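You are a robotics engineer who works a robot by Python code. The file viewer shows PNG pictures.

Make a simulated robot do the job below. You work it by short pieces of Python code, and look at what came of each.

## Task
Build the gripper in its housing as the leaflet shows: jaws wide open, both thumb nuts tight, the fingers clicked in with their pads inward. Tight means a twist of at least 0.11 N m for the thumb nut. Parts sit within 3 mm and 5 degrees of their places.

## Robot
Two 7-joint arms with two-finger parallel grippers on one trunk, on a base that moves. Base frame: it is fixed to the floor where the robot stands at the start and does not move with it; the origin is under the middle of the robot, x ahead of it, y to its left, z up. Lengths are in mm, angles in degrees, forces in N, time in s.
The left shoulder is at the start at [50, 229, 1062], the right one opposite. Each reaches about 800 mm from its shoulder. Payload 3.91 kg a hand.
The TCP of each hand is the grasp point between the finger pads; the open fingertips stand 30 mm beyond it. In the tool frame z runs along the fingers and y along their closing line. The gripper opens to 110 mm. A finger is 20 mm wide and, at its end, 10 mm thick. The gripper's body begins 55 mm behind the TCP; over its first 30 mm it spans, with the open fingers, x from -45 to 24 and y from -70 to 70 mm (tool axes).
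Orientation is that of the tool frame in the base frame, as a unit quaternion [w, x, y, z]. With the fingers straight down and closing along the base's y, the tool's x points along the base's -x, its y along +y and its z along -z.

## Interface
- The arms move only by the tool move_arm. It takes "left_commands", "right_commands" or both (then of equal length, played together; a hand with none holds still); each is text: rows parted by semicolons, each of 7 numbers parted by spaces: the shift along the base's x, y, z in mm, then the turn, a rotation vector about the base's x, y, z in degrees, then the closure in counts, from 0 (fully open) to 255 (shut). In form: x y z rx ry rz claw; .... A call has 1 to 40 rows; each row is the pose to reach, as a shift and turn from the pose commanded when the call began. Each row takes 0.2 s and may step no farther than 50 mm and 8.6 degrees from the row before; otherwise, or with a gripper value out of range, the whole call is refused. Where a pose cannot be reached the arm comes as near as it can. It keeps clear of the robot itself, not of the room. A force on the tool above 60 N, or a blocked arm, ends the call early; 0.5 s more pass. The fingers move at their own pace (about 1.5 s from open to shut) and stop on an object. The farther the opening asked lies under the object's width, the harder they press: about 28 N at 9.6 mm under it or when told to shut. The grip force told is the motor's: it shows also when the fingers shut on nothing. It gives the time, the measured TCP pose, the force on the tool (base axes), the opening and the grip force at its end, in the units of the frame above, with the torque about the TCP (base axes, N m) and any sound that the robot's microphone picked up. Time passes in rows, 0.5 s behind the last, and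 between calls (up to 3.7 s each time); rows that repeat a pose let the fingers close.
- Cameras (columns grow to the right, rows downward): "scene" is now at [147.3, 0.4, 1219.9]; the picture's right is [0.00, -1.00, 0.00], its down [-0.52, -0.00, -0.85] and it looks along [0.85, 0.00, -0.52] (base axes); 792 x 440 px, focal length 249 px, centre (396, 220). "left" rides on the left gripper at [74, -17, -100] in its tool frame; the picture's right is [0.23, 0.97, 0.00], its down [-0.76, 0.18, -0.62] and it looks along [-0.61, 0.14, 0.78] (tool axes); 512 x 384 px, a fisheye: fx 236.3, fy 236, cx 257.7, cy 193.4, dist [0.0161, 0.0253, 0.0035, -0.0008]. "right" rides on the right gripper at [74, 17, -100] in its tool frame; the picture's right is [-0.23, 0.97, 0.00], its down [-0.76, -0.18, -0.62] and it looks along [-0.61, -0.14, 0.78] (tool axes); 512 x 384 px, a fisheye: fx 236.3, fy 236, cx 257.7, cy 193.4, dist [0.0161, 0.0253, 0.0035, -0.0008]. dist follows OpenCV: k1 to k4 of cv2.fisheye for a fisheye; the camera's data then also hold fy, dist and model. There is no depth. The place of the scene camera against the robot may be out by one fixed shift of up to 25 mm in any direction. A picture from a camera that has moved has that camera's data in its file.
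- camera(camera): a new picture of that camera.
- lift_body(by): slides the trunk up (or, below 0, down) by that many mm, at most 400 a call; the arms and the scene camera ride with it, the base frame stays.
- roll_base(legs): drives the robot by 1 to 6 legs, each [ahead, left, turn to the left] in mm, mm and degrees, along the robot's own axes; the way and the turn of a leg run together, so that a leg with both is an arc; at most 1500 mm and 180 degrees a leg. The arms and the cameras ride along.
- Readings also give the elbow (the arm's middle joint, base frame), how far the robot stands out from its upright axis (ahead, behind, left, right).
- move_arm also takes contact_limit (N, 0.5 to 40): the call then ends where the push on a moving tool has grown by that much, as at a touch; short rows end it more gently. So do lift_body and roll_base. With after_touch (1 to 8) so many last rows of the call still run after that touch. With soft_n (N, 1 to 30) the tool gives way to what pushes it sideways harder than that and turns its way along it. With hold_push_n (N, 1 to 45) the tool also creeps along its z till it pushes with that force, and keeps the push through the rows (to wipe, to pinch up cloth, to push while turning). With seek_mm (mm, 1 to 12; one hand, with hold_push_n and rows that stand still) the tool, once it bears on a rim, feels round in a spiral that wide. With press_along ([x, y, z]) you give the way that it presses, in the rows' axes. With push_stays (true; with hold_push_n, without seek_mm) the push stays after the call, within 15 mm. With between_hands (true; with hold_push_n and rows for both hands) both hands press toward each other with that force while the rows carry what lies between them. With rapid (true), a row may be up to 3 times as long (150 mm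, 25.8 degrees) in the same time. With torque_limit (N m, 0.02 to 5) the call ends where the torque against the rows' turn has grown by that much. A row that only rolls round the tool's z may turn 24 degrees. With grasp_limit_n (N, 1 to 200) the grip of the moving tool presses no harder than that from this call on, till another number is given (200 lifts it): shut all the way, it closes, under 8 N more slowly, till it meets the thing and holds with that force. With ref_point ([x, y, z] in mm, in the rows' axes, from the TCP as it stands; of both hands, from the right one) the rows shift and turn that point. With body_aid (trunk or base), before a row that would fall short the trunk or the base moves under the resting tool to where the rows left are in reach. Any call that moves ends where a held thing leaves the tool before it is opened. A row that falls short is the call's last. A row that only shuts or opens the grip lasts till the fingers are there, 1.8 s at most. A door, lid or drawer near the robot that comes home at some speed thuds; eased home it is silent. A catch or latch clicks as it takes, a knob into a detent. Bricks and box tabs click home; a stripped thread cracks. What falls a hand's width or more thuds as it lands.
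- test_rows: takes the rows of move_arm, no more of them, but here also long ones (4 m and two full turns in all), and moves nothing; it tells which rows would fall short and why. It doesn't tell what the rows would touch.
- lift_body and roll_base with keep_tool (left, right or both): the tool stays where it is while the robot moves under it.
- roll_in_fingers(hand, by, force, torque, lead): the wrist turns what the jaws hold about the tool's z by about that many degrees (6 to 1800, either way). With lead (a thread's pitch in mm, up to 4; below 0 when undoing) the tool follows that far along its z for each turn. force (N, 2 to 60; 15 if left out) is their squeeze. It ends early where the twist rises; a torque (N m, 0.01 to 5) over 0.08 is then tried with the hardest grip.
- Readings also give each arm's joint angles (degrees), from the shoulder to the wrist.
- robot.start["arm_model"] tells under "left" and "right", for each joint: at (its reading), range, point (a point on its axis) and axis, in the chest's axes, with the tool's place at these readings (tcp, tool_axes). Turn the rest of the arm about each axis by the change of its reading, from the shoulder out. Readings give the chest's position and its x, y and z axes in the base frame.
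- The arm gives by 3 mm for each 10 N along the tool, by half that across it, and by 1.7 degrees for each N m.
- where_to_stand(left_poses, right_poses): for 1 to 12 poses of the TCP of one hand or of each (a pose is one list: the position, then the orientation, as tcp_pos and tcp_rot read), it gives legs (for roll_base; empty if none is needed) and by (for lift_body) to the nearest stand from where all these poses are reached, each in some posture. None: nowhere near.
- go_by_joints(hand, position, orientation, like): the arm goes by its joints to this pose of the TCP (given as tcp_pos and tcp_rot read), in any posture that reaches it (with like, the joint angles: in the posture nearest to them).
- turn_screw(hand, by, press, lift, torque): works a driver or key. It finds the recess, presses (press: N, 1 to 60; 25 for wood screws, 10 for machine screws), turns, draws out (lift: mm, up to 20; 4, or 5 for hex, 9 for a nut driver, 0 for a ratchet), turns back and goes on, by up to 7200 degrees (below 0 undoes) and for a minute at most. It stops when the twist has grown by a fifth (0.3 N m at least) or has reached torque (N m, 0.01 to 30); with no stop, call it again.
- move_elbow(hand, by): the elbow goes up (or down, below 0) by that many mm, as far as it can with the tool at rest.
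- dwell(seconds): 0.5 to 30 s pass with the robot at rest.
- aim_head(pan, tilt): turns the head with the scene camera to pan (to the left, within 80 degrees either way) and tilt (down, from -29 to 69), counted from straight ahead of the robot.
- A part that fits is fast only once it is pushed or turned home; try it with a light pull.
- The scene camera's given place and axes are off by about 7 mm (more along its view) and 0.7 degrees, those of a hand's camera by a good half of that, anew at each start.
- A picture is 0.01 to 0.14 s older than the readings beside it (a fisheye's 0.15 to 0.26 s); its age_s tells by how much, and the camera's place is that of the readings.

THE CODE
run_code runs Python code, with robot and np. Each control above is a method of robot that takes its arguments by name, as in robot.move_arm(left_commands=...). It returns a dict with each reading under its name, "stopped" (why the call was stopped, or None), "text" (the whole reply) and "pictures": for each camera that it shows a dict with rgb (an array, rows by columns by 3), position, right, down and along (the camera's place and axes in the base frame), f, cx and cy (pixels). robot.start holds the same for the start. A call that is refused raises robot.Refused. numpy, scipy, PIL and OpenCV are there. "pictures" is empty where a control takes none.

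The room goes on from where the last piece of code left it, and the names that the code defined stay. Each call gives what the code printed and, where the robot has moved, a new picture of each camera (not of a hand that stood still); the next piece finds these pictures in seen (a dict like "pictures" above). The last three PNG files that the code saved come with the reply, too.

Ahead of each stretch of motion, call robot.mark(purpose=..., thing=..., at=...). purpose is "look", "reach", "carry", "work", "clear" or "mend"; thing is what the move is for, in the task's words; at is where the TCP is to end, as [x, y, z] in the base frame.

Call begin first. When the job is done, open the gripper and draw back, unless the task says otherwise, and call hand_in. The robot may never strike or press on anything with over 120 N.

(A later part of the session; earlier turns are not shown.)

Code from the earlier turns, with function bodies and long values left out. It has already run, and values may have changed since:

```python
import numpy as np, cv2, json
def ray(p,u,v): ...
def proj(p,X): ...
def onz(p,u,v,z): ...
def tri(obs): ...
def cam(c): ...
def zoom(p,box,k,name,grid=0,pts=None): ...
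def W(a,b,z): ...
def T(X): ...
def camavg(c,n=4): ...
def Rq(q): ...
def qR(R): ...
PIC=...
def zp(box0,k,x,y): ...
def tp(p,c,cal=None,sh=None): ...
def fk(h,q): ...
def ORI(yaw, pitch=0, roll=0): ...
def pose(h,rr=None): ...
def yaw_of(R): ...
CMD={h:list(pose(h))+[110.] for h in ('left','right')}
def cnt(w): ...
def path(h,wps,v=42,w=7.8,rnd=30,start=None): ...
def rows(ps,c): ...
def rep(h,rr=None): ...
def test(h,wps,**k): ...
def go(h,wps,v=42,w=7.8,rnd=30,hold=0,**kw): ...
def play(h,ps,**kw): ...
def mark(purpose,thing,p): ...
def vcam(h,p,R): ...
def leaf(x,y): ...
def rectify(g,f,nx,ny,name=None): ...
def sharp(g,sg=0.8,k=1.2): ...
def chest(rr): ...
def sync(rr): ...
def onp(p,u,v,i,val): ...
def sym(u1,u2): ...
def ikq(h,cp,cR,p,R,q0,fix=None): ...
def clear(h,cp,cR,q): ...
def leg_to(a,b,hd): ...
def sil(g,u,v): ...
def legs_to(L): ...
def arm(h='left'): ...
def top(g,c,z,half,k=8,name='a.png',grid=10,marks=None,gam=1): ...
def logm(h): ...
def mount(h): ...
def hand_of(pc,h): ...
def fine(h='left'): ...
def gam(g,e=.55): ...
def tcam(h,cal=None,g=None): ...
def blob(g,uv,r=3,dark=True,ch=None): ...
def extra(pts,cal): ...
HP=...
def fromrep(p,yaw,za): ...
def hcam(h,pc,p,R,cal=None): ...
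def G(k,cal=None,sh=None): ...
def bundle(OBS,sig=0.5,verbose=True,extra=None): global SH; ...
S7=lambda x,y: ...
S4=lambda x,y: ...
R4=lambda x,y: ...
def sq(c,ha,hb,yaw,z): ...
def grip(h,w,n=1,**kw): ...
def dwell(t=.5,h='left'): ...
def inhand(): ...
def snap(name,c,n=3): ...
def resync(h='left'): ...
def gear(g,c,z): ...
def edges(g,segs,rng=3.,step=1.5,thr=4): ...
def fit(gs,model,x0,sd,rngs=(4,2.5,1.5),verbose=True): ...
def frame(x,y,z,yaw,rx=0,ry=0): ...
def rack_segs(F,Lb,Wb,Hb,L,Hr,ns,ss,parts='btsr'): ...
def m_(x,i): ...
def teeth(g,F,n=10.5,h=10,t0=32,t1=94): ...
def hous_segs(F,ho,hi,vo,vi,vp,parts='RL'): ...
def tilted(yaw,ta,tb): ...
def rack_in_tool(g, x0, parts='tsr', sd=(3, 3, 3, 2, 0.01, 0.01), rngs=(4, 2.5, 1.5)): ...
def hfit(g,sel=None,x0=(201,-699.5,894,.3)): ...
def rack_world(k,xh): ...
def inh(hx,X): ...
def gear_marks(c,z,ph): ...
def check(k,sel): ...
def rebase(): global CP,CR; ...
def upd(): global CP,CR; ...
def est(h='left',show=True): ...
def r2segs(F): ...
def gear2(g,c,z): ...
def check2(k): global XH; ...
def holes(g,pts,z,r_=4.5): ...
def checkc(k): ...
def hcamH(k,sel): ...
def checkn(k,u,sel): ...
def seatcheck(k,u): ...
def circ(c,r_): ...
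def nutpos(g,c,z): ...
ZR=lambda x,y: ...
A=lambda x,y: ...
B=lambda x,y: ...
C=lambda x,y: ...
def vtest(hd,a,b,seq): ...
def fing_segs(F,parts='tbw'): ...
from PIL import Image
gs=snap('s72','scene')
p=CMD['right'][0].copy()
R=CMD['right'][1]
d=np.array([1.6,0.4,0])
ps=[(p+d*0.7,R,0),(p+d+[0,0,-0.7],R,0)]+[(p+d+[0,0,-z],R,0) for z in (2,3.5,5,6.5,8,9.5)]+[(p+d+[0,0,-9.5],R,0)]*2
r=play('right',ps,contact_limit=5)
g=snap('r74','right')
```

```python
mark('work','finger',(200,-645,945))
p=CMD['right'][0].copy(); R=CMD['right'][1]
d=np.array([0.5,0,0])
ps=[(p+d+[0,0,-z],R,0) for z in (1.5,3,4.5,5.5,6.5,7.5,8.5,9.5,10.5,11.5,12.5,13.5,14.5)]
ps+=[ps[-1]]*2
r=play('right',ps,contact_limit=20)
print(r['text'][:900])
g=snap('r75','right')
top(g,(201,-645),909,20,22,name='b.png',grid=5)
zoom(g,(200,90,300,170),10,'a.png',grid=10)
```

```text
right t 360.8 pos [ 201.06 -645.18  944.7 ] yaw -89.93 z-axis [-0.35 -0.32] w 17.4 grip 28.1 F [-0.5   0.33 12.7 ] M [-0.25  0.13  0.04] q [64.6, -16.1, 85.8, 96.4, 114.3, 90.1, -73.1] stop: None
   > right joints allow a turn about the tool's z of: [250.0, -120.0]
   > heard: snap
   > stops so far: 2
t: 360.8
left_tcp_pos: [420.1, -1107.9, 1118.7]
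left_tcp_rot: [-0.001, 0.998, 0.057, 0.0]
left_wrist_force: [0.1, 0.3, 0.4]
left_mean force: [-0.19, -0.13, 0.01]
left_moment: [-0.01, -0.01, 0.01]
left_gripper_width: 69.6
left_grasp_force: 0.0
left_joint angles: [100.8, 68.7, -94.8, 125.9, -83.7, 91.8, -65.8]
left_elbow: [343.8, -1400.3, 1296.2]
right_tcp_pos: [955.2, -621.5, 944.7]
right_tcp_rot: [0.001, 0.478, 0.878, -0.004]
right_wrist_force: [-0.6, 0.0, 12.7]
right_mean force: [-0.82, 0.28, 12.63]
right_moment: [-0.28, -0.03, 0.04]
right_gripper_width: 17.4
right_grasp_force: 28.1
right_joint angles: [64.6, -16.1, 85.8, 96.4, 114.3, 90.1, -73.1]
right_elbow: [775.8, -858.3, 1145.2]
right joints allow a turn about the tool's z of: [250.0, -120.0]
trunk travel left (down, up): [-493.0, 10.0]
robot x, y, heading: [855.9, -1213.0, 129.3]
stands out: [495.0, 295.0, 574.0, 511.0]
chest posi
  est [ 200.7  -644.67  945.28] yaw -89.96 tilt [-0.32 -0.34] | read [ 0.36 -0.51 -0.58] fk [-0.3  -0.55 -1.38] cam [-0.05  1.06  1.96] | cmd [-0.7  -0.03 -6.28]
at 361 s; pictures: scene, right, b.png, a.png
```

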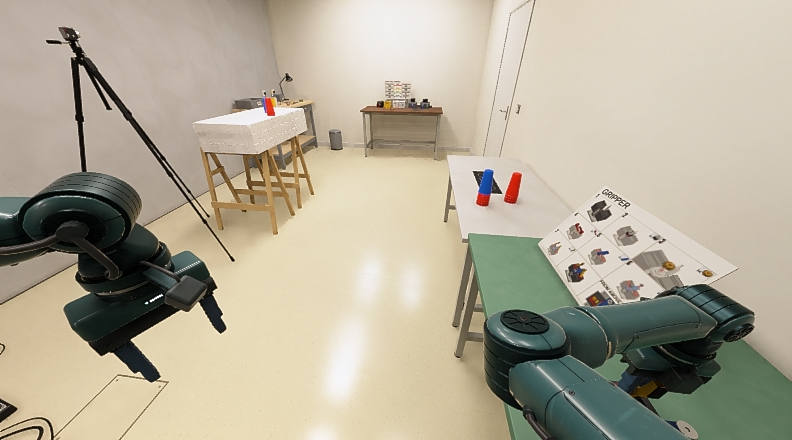

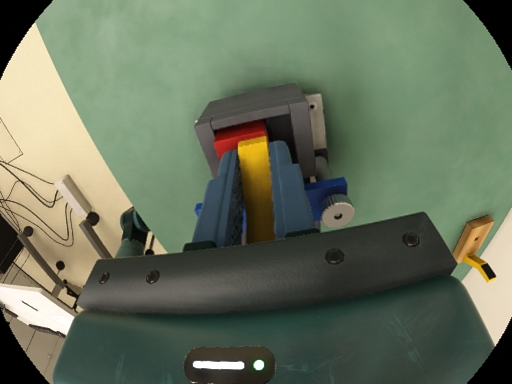

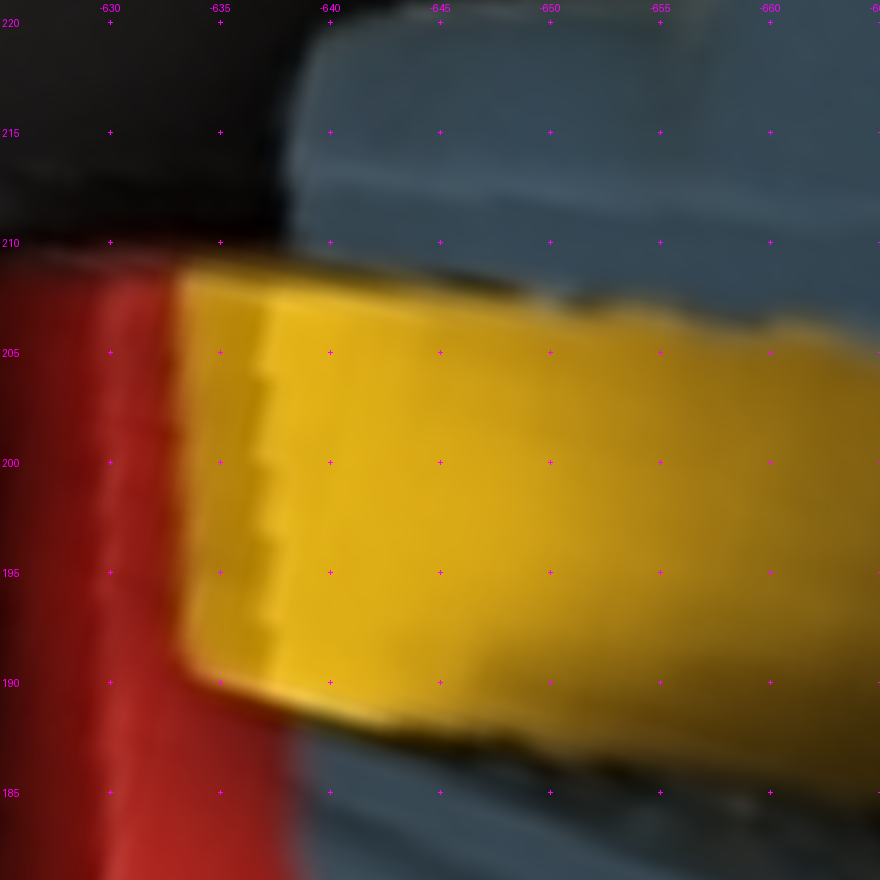

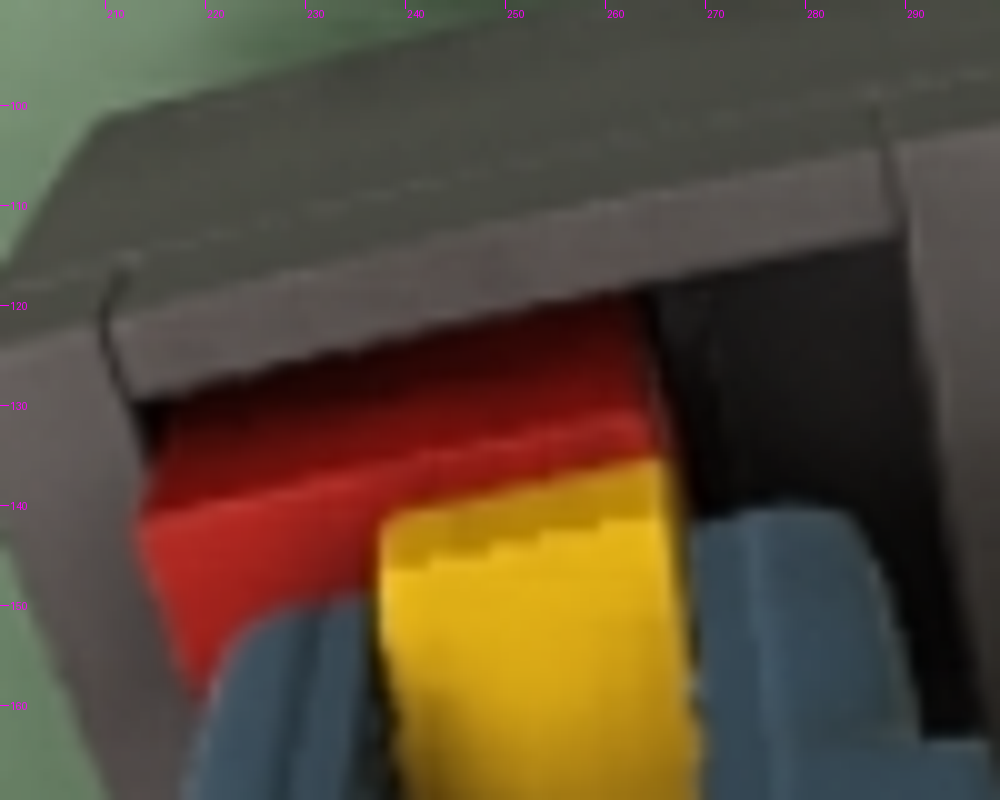

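```python
mark('work','finger',(200.3,-644.7,947))
p=CMD['right'][0].copy(); R=CMD['right'][1]
ps=[(p+[0.2,0,z],R,0) for z in (3,5.5,7,8)]
ps+=[ps[-1]]*3
r=play('right',ps)
g=snap('r76','right')
top(g,(201,-645),909,30,14,name='b.png',grid=5)
zoom(g,(200,90,300,170),10,'a.png',grid=10)
```

```text
right t 362.3 pos [ 201.56 -645.5   945.2 ] yaw -89.93 z-axis [-0.29 -0.42] w 17.4 grip 27.1 F [-0.81  0.4  -2.9 ] M [-0.17 -0.02 -0.02] q [64.7, -16.3, 85.7, 96.9, 114.1, 90.2, -73.3] stop: None
   > right joints allow a turn about the tool's z of: [250.0, -120.0]
   > stops so far: 2
  est [ 201.07 -645.94  946.28] yaw -89.97 tilt [-0.22 -0.42] | read [ 0.49  0.44 -1.08] fk [-0.54 -0.55 -0.55] cam [0.05 0.11 1.63] | cmd [-0.87  1.24  0.72]
at 362 s; pictures: scene, b.png, a.png
```

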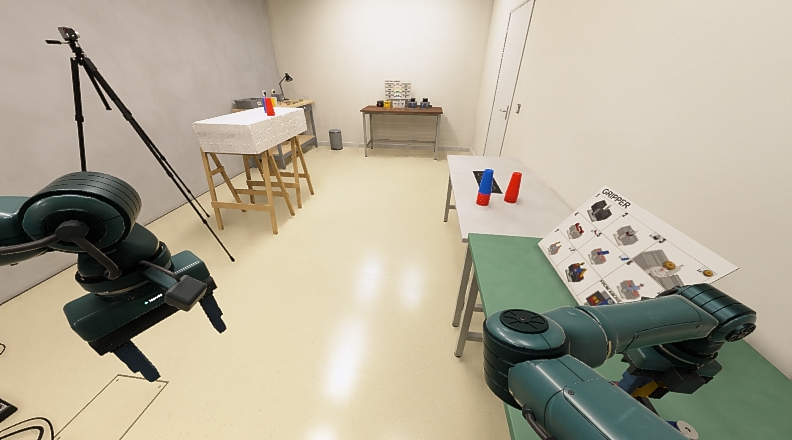

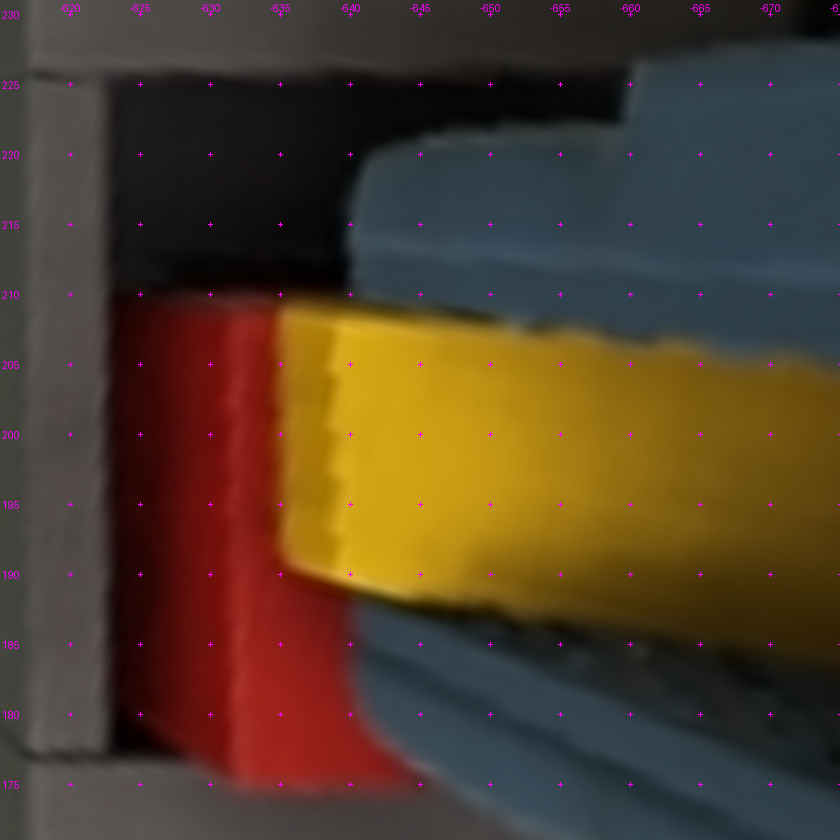

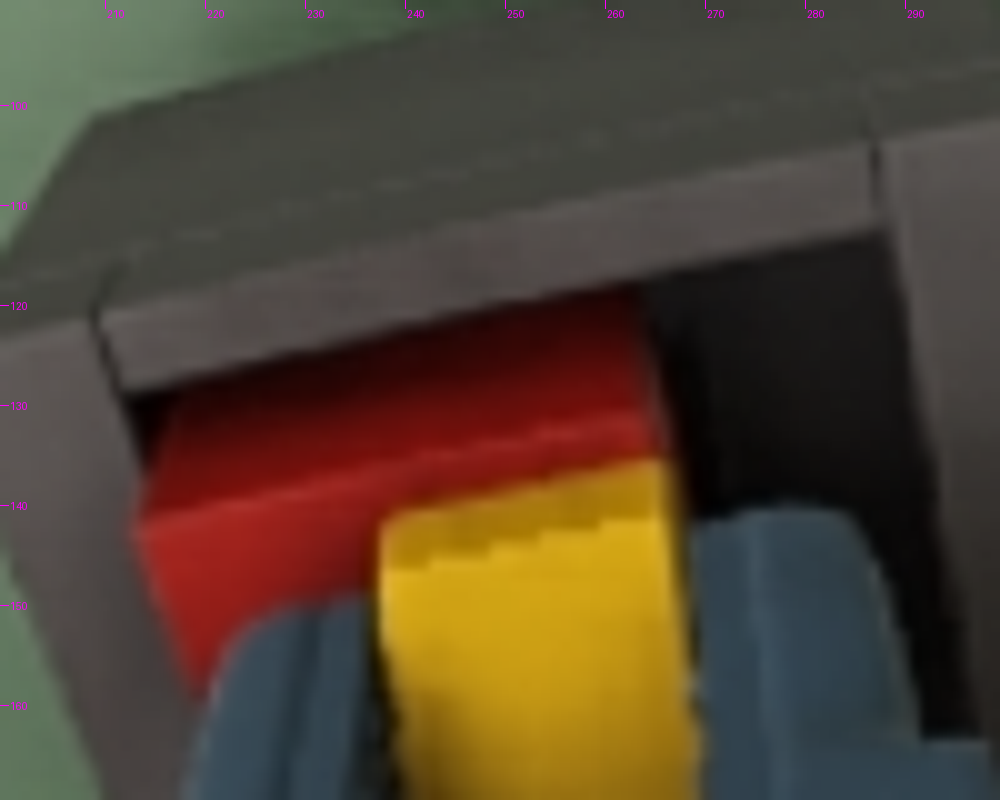

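```python
p=CMD['right'][0].copy(); R=CMD['right'][1]
wps=[((200.4,-644.9,1055),ORI(270.3),38),((320,-760,1055),ORI(212),38),((440,-870,1050),ORI(153),38),((567.3,-984.3,1010),ORI(94.4),38),((567.3,-984.3,962),ORI(94.4),38)]
print(test('right',wps))
mark('clear','finger',(200.4,-644.9,1055))
r=play('right',[(p+[0.2,0,-1.8],R,0),(p+[0.2,0,-1.8],R,38)])
g=snap('r77','right')
zoom(g,(180,80,340,240),6,'a.png',grid=10)
```

```text
28 every row is in reach
None
right t 363.4 pos [ 202.51 -645.88  945.1 ] yaw -89.93 z-axis [-0.31  0.09] w 38.3 grip 0.1 F [ 0.34 -0.58  0.1 ] M [ 0.01  0.   -0.02] q [64.7, -16.3, 85.9, 97.1, 114.6, 90.0, -73.6] stop: None
   > right joints allow a turn about the tool's z of: [250.0, -120.0]
   > stops so far: 2
  est [ 201.96 -645.73  945.57] yaw -89.94 tilt [-0.27  0.06] | read [ 0.55 -0.15 -0.47] fk [-0.91 -0.47 -0.47] cam [0.36 0.62 0.94] | cmd [-1.56  1.03 -0.37]
at 363 s; pictures: scene, right, a.png
```

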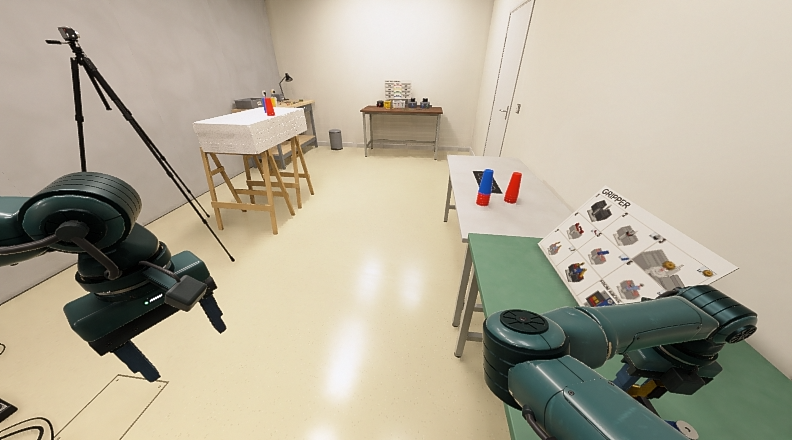

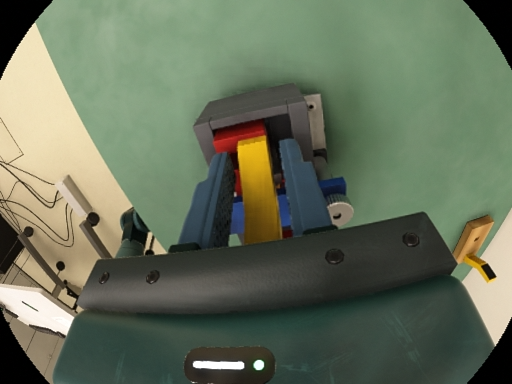

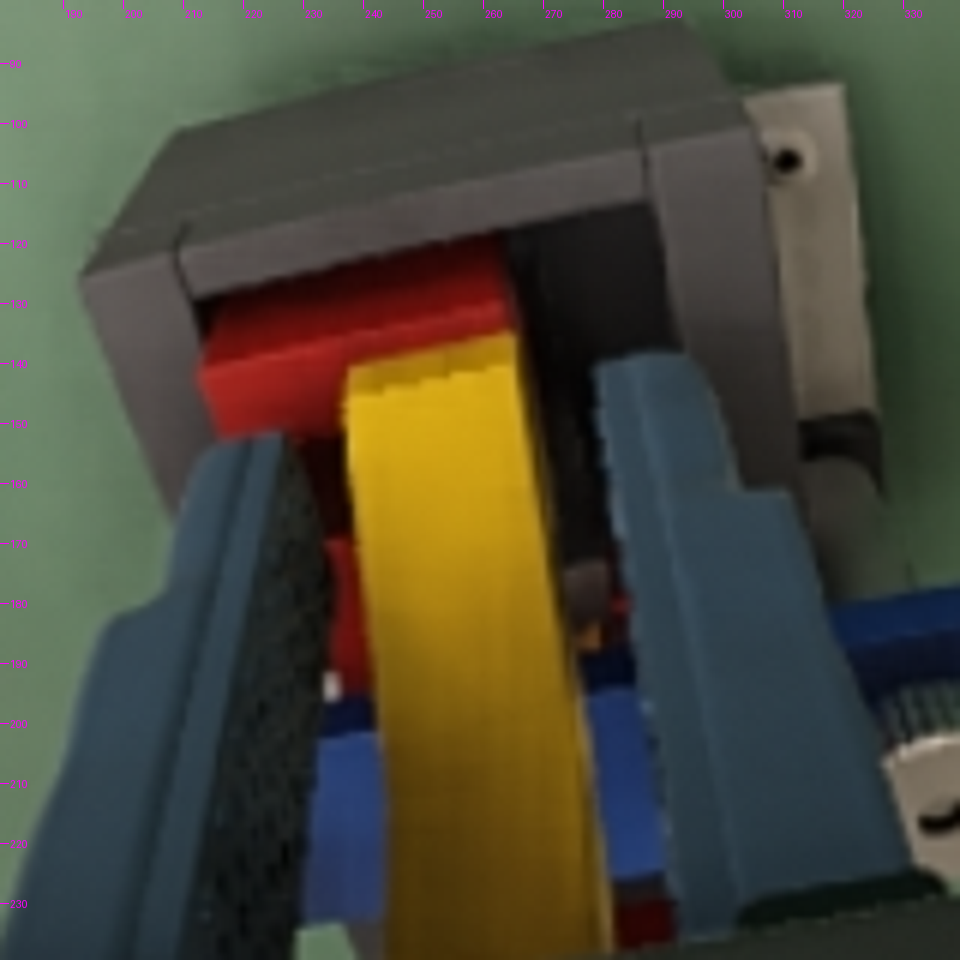

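```python
mark('reach','finger',(567.3,-984.3,877.5))
wps=[((200.4,-644.9,1065),ORI(270.3),38),((320,-760,1060),ORI(212),38),((440,-870,1050),ORI(153),38),((567.3,-984.3,1010),ORI(94.4),38),((567.3,-984.3,962),ORI(94.4),38)]
r=go('right',wps,hold=3)
g=snap('r78','right')
zoom(g,(0,0,512,384),2,'a.png',grid=20)
top(g,(567,-985),841,45,10,name='b.png',grid=10,marks=[(567.8,-988.5)])
print(g['position'])
print([k for k in PIC.keys()][-20:]); print({k:HP[k][0] for k in list(HP)[-14:]})
```

```text
right t 369.7 pos [ 566.59 -984.37  961.8 ] yaw 94.48 z-axis [0. 0.] w 38.3 grip 0.1 F [1.13 0.46 0.5 ] M [ 0.03 -0.02 -0.01] q [66.9, 64.8, 119.5, 53.7, 92.8, 77.6, 60.8] stop: None
   > right joints allow a turn about the tool's z of: [110.0, -230.0]
   > stops so far: 2
  est [ 566.77 -984.24  962.75] yaw 94.36 tilt [-0.01 -0.07] | read [-0.18 -0.13 -0.95] fk [-0.37 -0.5  -0.1 ] cam [0.55 0.63 1.06] | cmd [ 0.53 -0.06 -0.75]
[  554.97 -1058.36  1062.88]
['l62', 'l63', 'l64', 'r65', 's65', 'r66', 'r67', 'r68', 'r69', 'r70', 'r71', 's71', 'r72', 's72', 'r73', 'r74', 'r75', 'r76', 'r77', 'r78']
{'r65': array([  409.21, -1112.81,  1225.67]), 'r66': array([ 562.85, -929.22,  963.02]), 'r67': array([ 560.51, -927.29,  962.14]), 'r68': array([ 565.1 , -928.6 ,  878.55]), 'r69': array([ 563.08, -928.7 ,  877.37]), 'r70': array([ 561.65, -928.38,  917.8 ]), 'r71': array([ 203.84, -646.79,  977.74]), 'r72': array([ 203.84, -646.79,  977.74]), 'r73': array([ 198.91, -644.77,  963.16]), 'r74': array([ 199.61, -644.9 ,  954.46]), 'r75': array([ 200.7 , -644.67,  945.28]), 'r76': array([ 201.07, -645.94,  946.28]), 'r77': array([ 201.96, -645.73,  945.57]), 'r78': array([ 566.77, -984.24,  962.75])}
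at 370 s; pictures: scene, right, a.png, b.png
```

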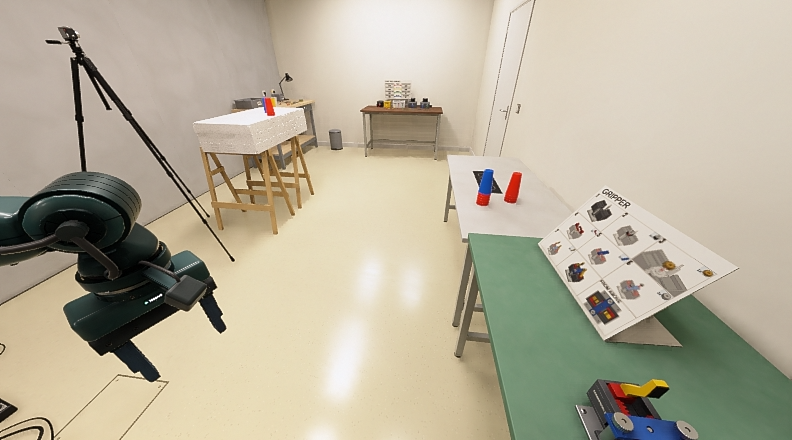

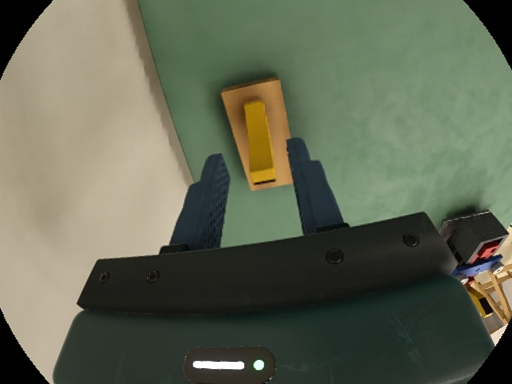

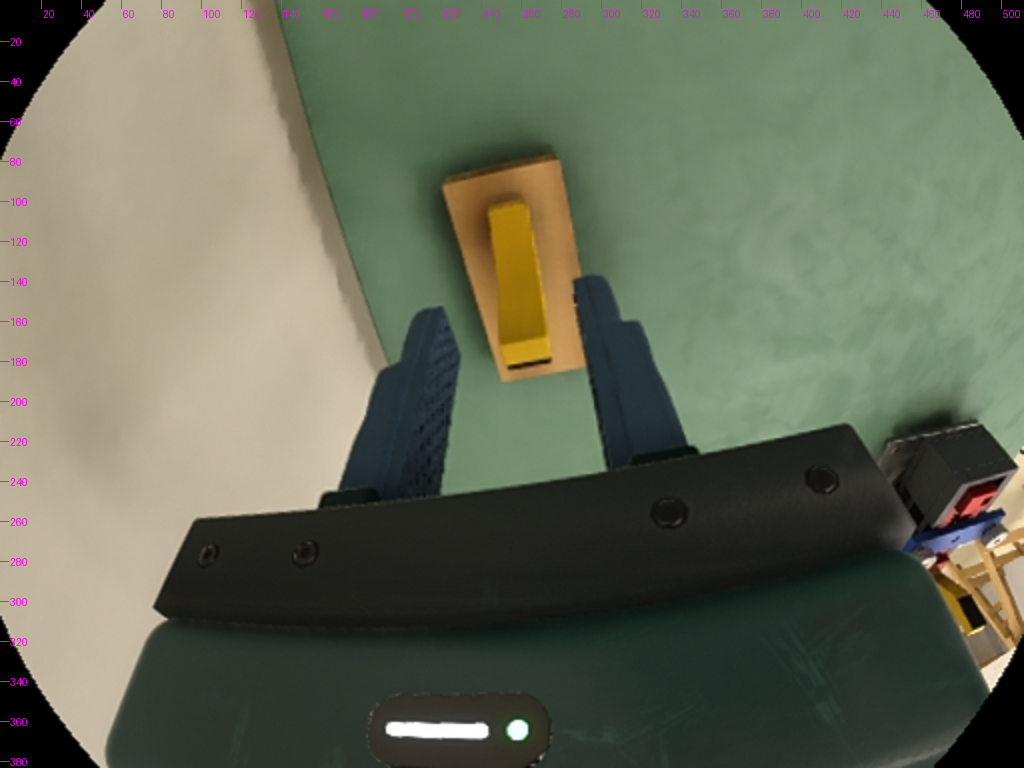

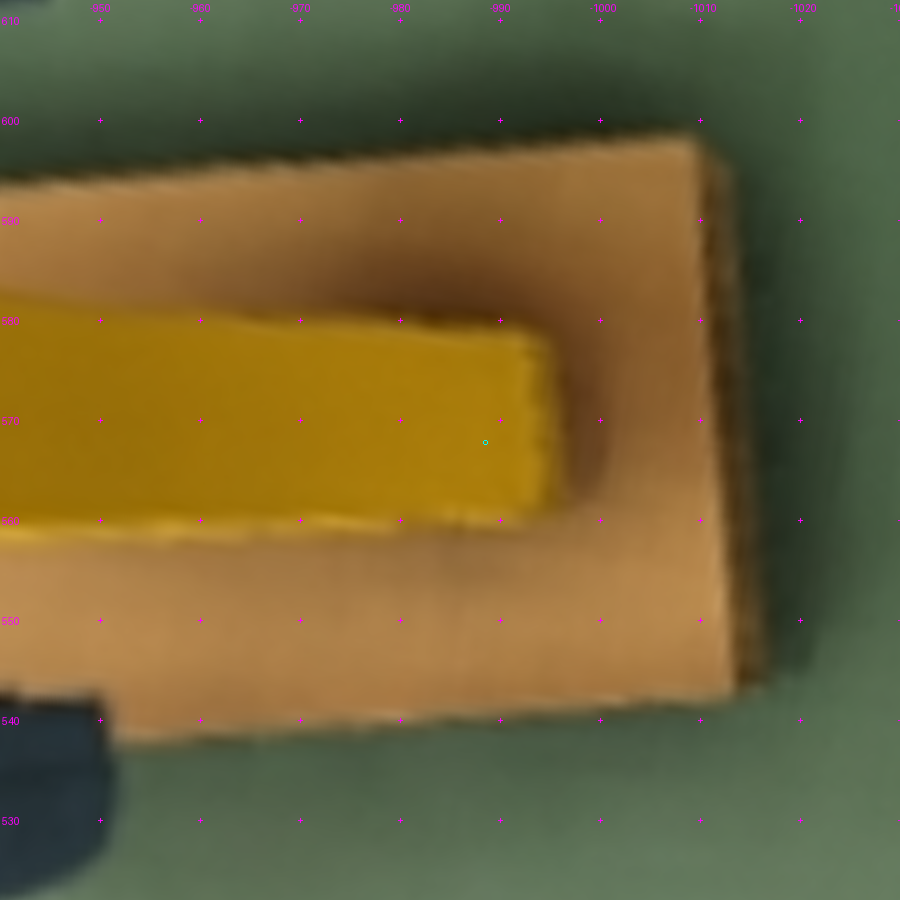

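```python
i1=top(G('r67'),(563,-932),841,25,16,name=None,grid=5)
i2=top(G('r78'),(567.3,-988),841,25,16,name=None,grid=5)
im=Image.new('RGB',(1600,800)); im.paste(i1,(0,0)); im.paste(i2,(800,0)); im.save('a.png')
i1=top(G('r67'),(561,-912),920,25,16,name=None,grid=5)
i2=top(G('r78'),(565.3,-968),920,25,16,name=None,grid=5)
im=Image.new('RGB',(1600,800)); im.paste(i1,(0,0)); im.paste(i2,(800,0)); im.save('b.png')
i1=top(G('r68'),(563,-932),841,25,16,name=None,grid=5)
i2=top(G('r69'),(563,-932),841,25,16,name=None,grid=5)
im=Image.new('RGB',(1600,800)); im.paste(i1,(0,0)); im.paste(i2,(800,0)); im.save('c.png')
```

```text
at 370 s; pictures: a.png, b.png, c.png
```

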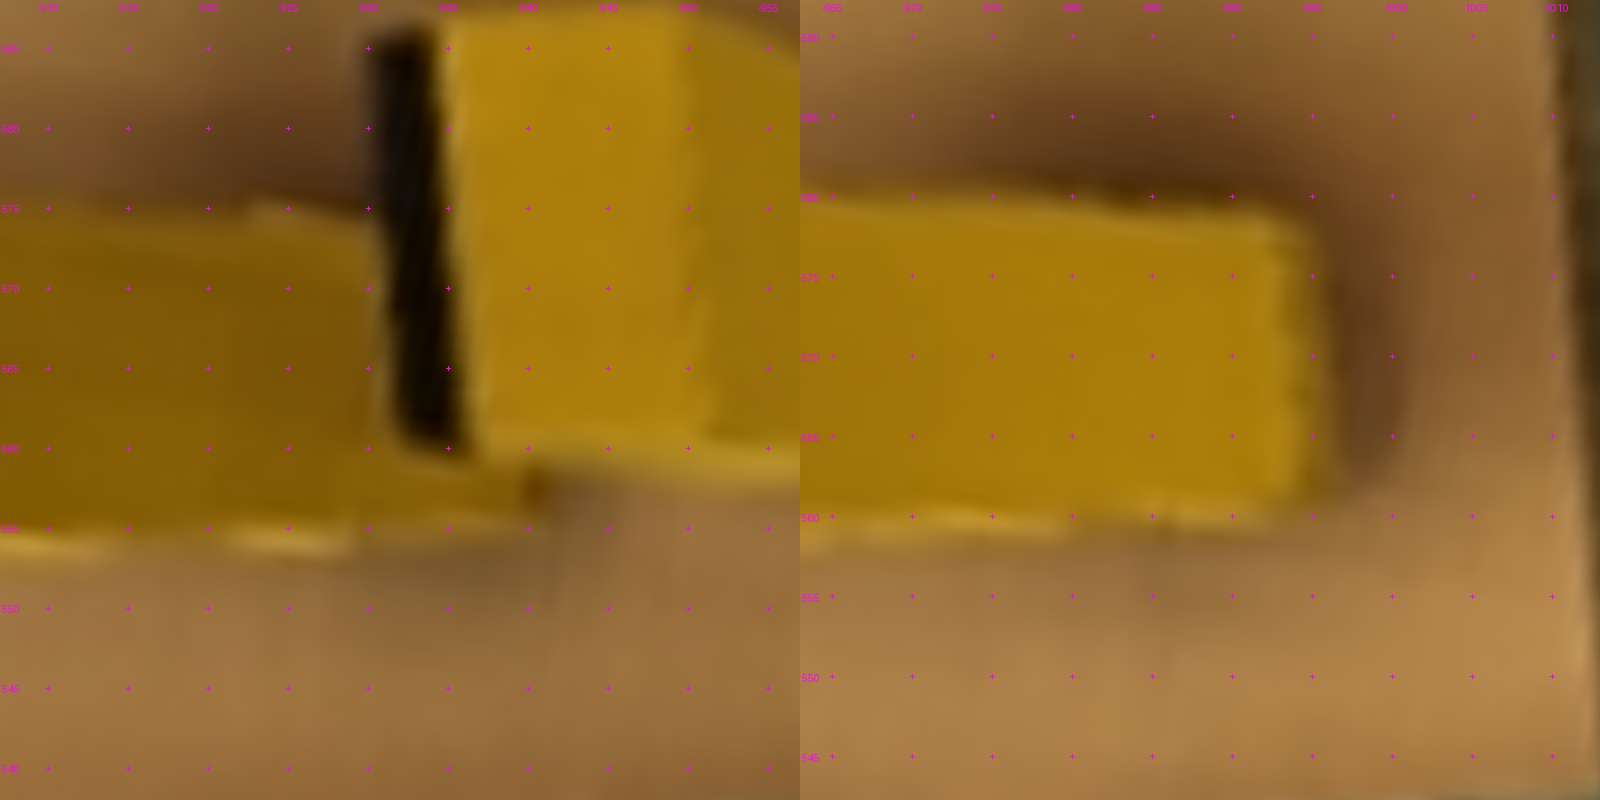

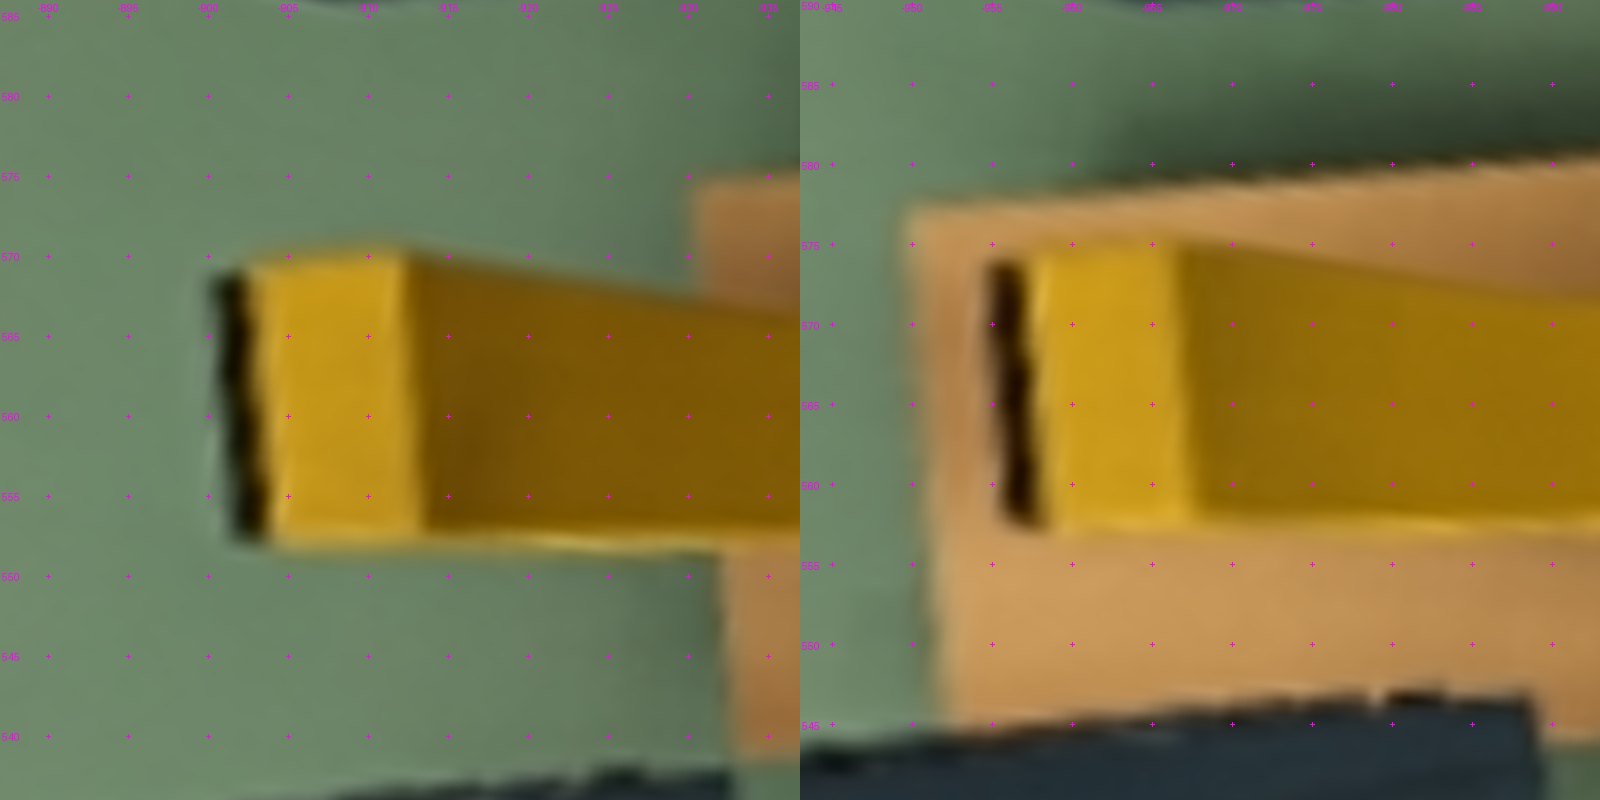

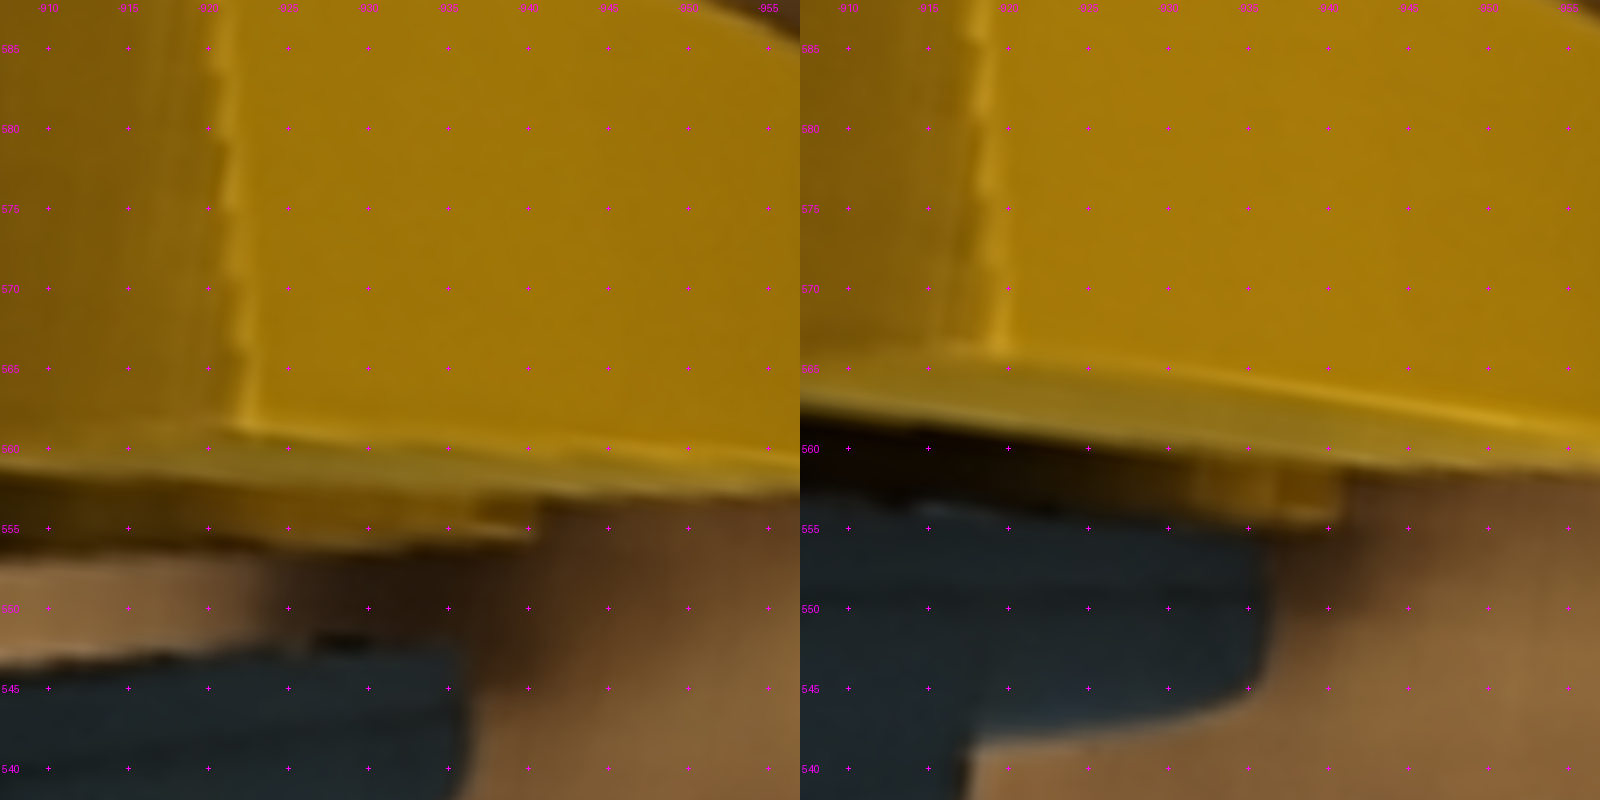

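```python
r=go('right',[((567.9,-983.5,877.3),ORI(94.4),32)],v=20,hold=3,contact_limit=8)
g=snap('r79','right')
top(g,(568,-985),841,25,16,name='b.png',grid=5)
zoom(g,(180,80,340,240),6,'a.png',grid=10)
```

```text
right t 373.8 pos [ 568.89 -983.95  877.2 ] yaw 94.48 z-axis [-0.1  -0.06] w 32.2 grip 0.0 F [-0.36 -0.01  0.3 ] M [ 0.01 -0.01 -0.01] q [40.6, 64.5, 143.8, 39.3, 96.9, 70.8, 67.7] stop: None
   > right joints allow a turn about the tool's z of: [100.0, -240.0]
   > stops so far: 2
  est [ 568.65 -982.93  878.05] yaw 94.32 tilt [-0.11 -0.04] | read [ 0.24 -1.01 -0.85] fk [-0.33 -0.56 -0.11] cam [0.1  1.57 0.97] | cmd [-0.75 -0.57 -0.75]
at 374 s; pictures: scene, right, b.png, a.png
```

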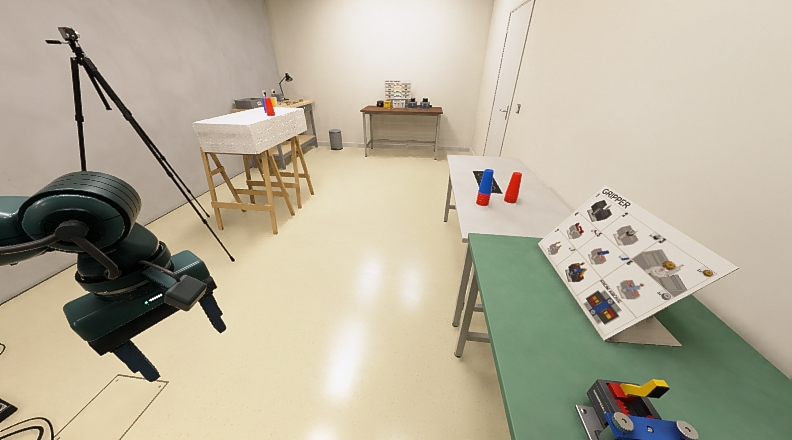

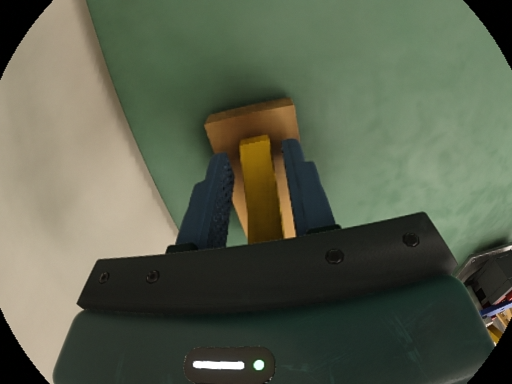

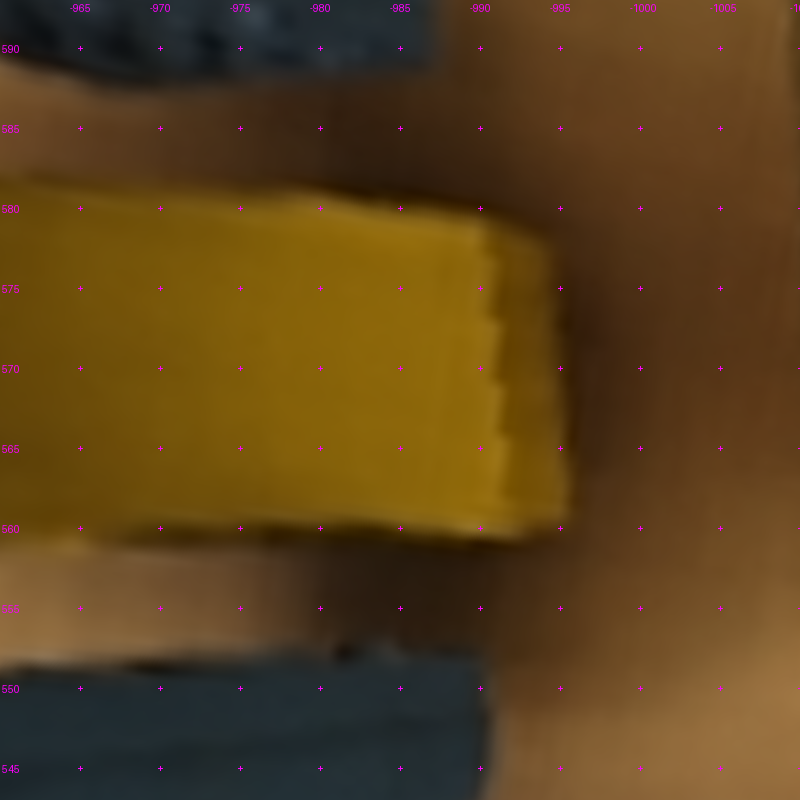

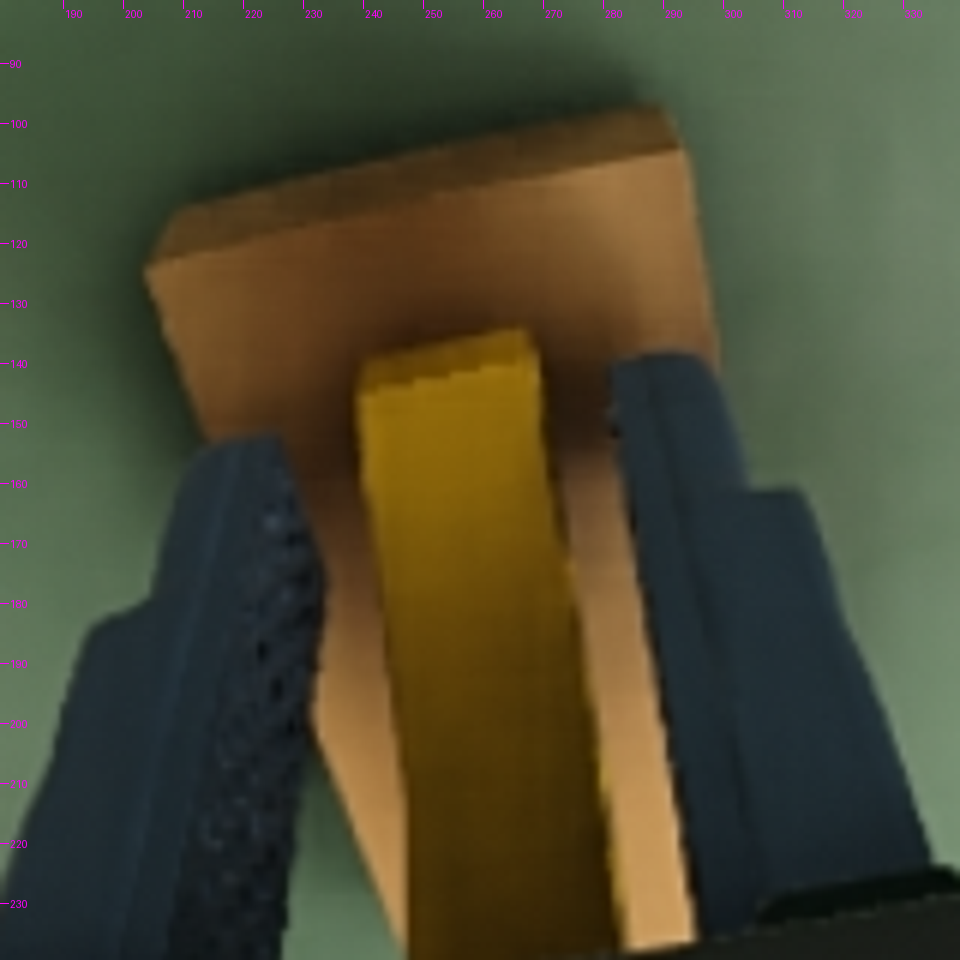

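```python
p=CMD['right'][0].copy(); R=CMD['right'][1]
r=play('right',[(p,R,0)])
g=snap('r80','right')
zoom(g,(180,80,340,240),5,'b.png',grid=10)
if 16<r['right_gripper_width']<19:
    mark('carry','finger',(201.5,-755.3,945.5))
    ps=[(p+[0,0,z],R,0) for z in (2,5,9,14,19,24,29,34,40)]
    r=play('right',ps,contact_limit=8)
    g=snap('r81','right')
    zoom(g,(180,80,340,240),5,'a.png',grid=10)
```

```text
right t 374.6 pos [ 568.86 -983.81  877.1 ] yaw 94.48 z-axis [-0.06  0.1 ] w 17.4 grip 27.7 F [-0.69 -1.81  0.6 ] M [ 0.03 -0.02  0.01] q [40.5, 64.5, 143.9, 39.3, 96.8, 70.8, 67.7] stop: None
   > right joints allow a turn about the tool's z of: [100.0, -240.0]
   > stops so far: 2
  est [ 568.55 -983.08  877.89] yaw 94.32 tilt [-0.12 -0.02] | read [ 0.31 -0.72 -0.79] fk [-0.4  -1.09 -0.27] cam [0.09 1.82 1.06] | cmd [-0.65 -0.42 -0.59]
right t 376.8 pos [ 568.82 -984.61  916.9 ] yaw 94.48 z-axis [-0.1  -0.06] w 17.4 grip 28.0 F [0.43 0.67 0.2 ] M [-0.01  0.04 -0.01] q [46.1, 62.2, 128.7, 47.1, 105.0, 78.5, 64.6] stop: None
   > right joints allow a turn about the tool's z of: [100.0, -240.0]
   > stops so far: 2
  est [ 568.35 -984.65  918.6 ] yaw 94.37 tilt [-0.07 -0.1 ] | read [ 0.46  0.03 -1.7 ] fk [ 0.13 -0.77 -0.64] cam [-0.59  0.74  2.35] | cmd [-0.45  1.15 -1.3 ]
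at 377 s; pictures: scene, right, b.png, a.png
```

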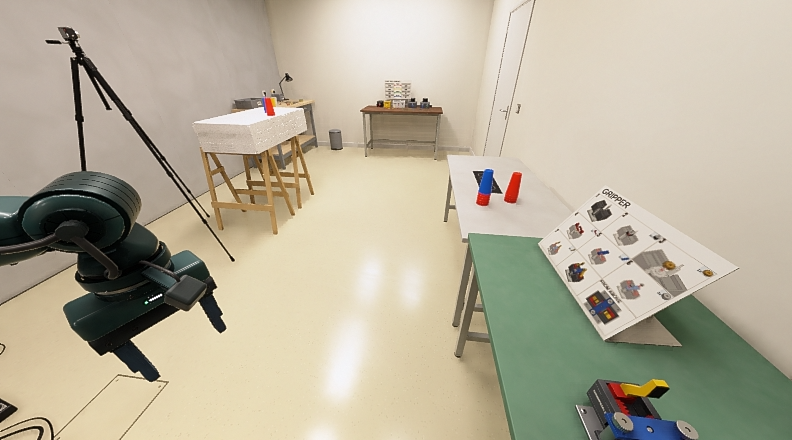

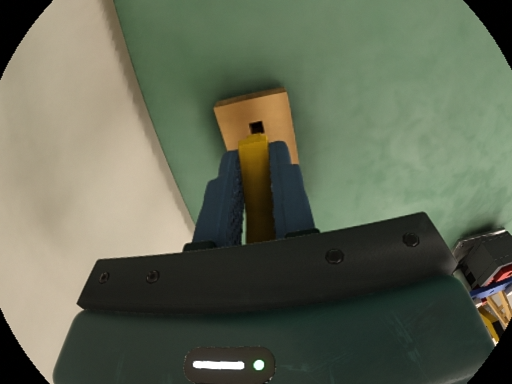

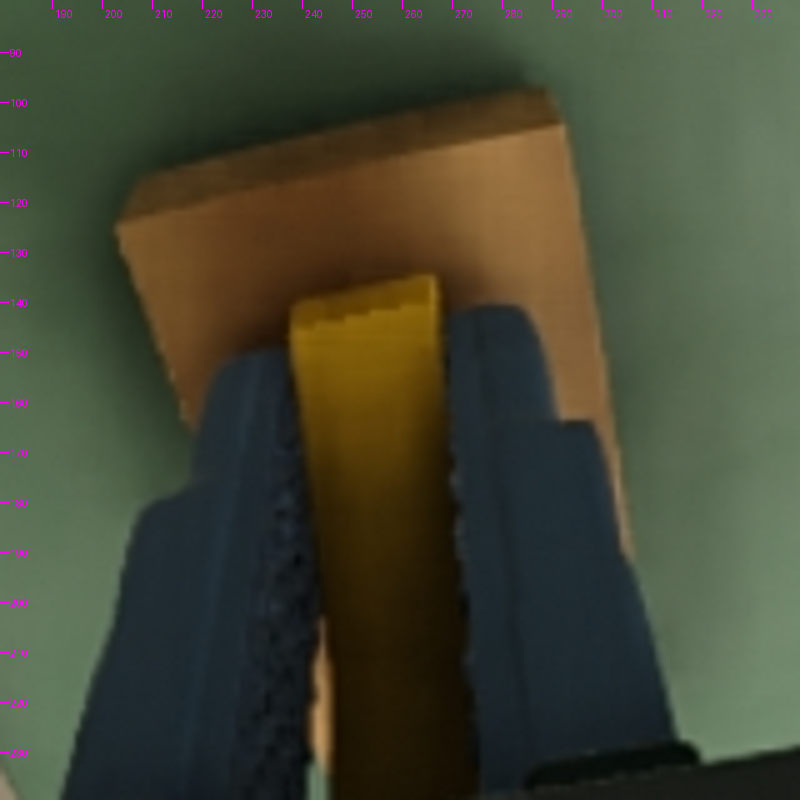

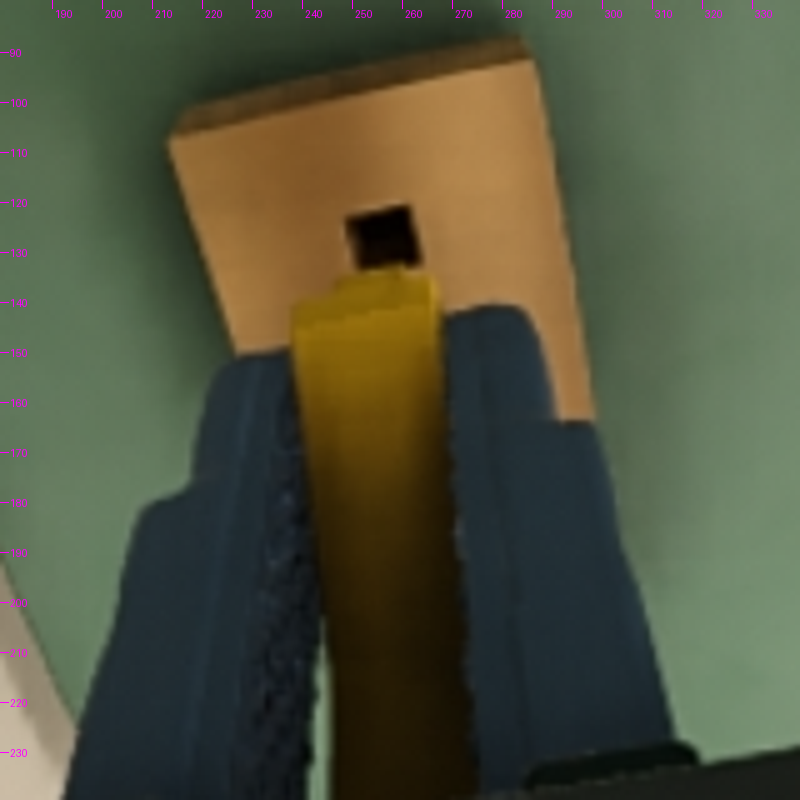

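```python
wps=[((545,-969,975),ORI(94),0),((230,-772,1005),ORI(90.3),0),((201,-754.5,995),ORI(90.3),0),((201,-754.5,974),ORI(90.3),0)]
test('right',wps)
r=go('right',wps,v=38,rnd=20,hold=3)
g=snap('r82','right')
zoom(g,(0,0,512,384),2,'a.png',grid=20)
top(g,(201,-757),909,30,14,name='b.png',grid=5)
print(g['position'])
```

```text
14 every row is in reach
right t 380.5 pos [ 204.21 -755.11  973.3 ] yaw 89.97 z-axis [-0.2  -0.11] w 17.4 grip 27.8 F [-1.2   0.18 -0.4 ] M [ 0.01 -0.02 -0.02] q [77.3, -18.6, 101.2, 120.6, 108.1, 83.4, 82.1] stop: None
   > right joints allow a turn about the tool's z of: [90.0, -270.0]
   > stops so far: 2
  est [ 202.97 -754.76  973.58] yaw 90.06 tilt [-0.14 -0.13] | read [ 1.24 -0.35 -0.28] fk [-0.42 -0.45 -1.73] cam [-0.81  0.81  2.01] | cmd [-1.97  0.26  0.42]
[ 185.86 -827.68 1073.82]
at 381 s; pictures: scene, right, a.png, b.png
```

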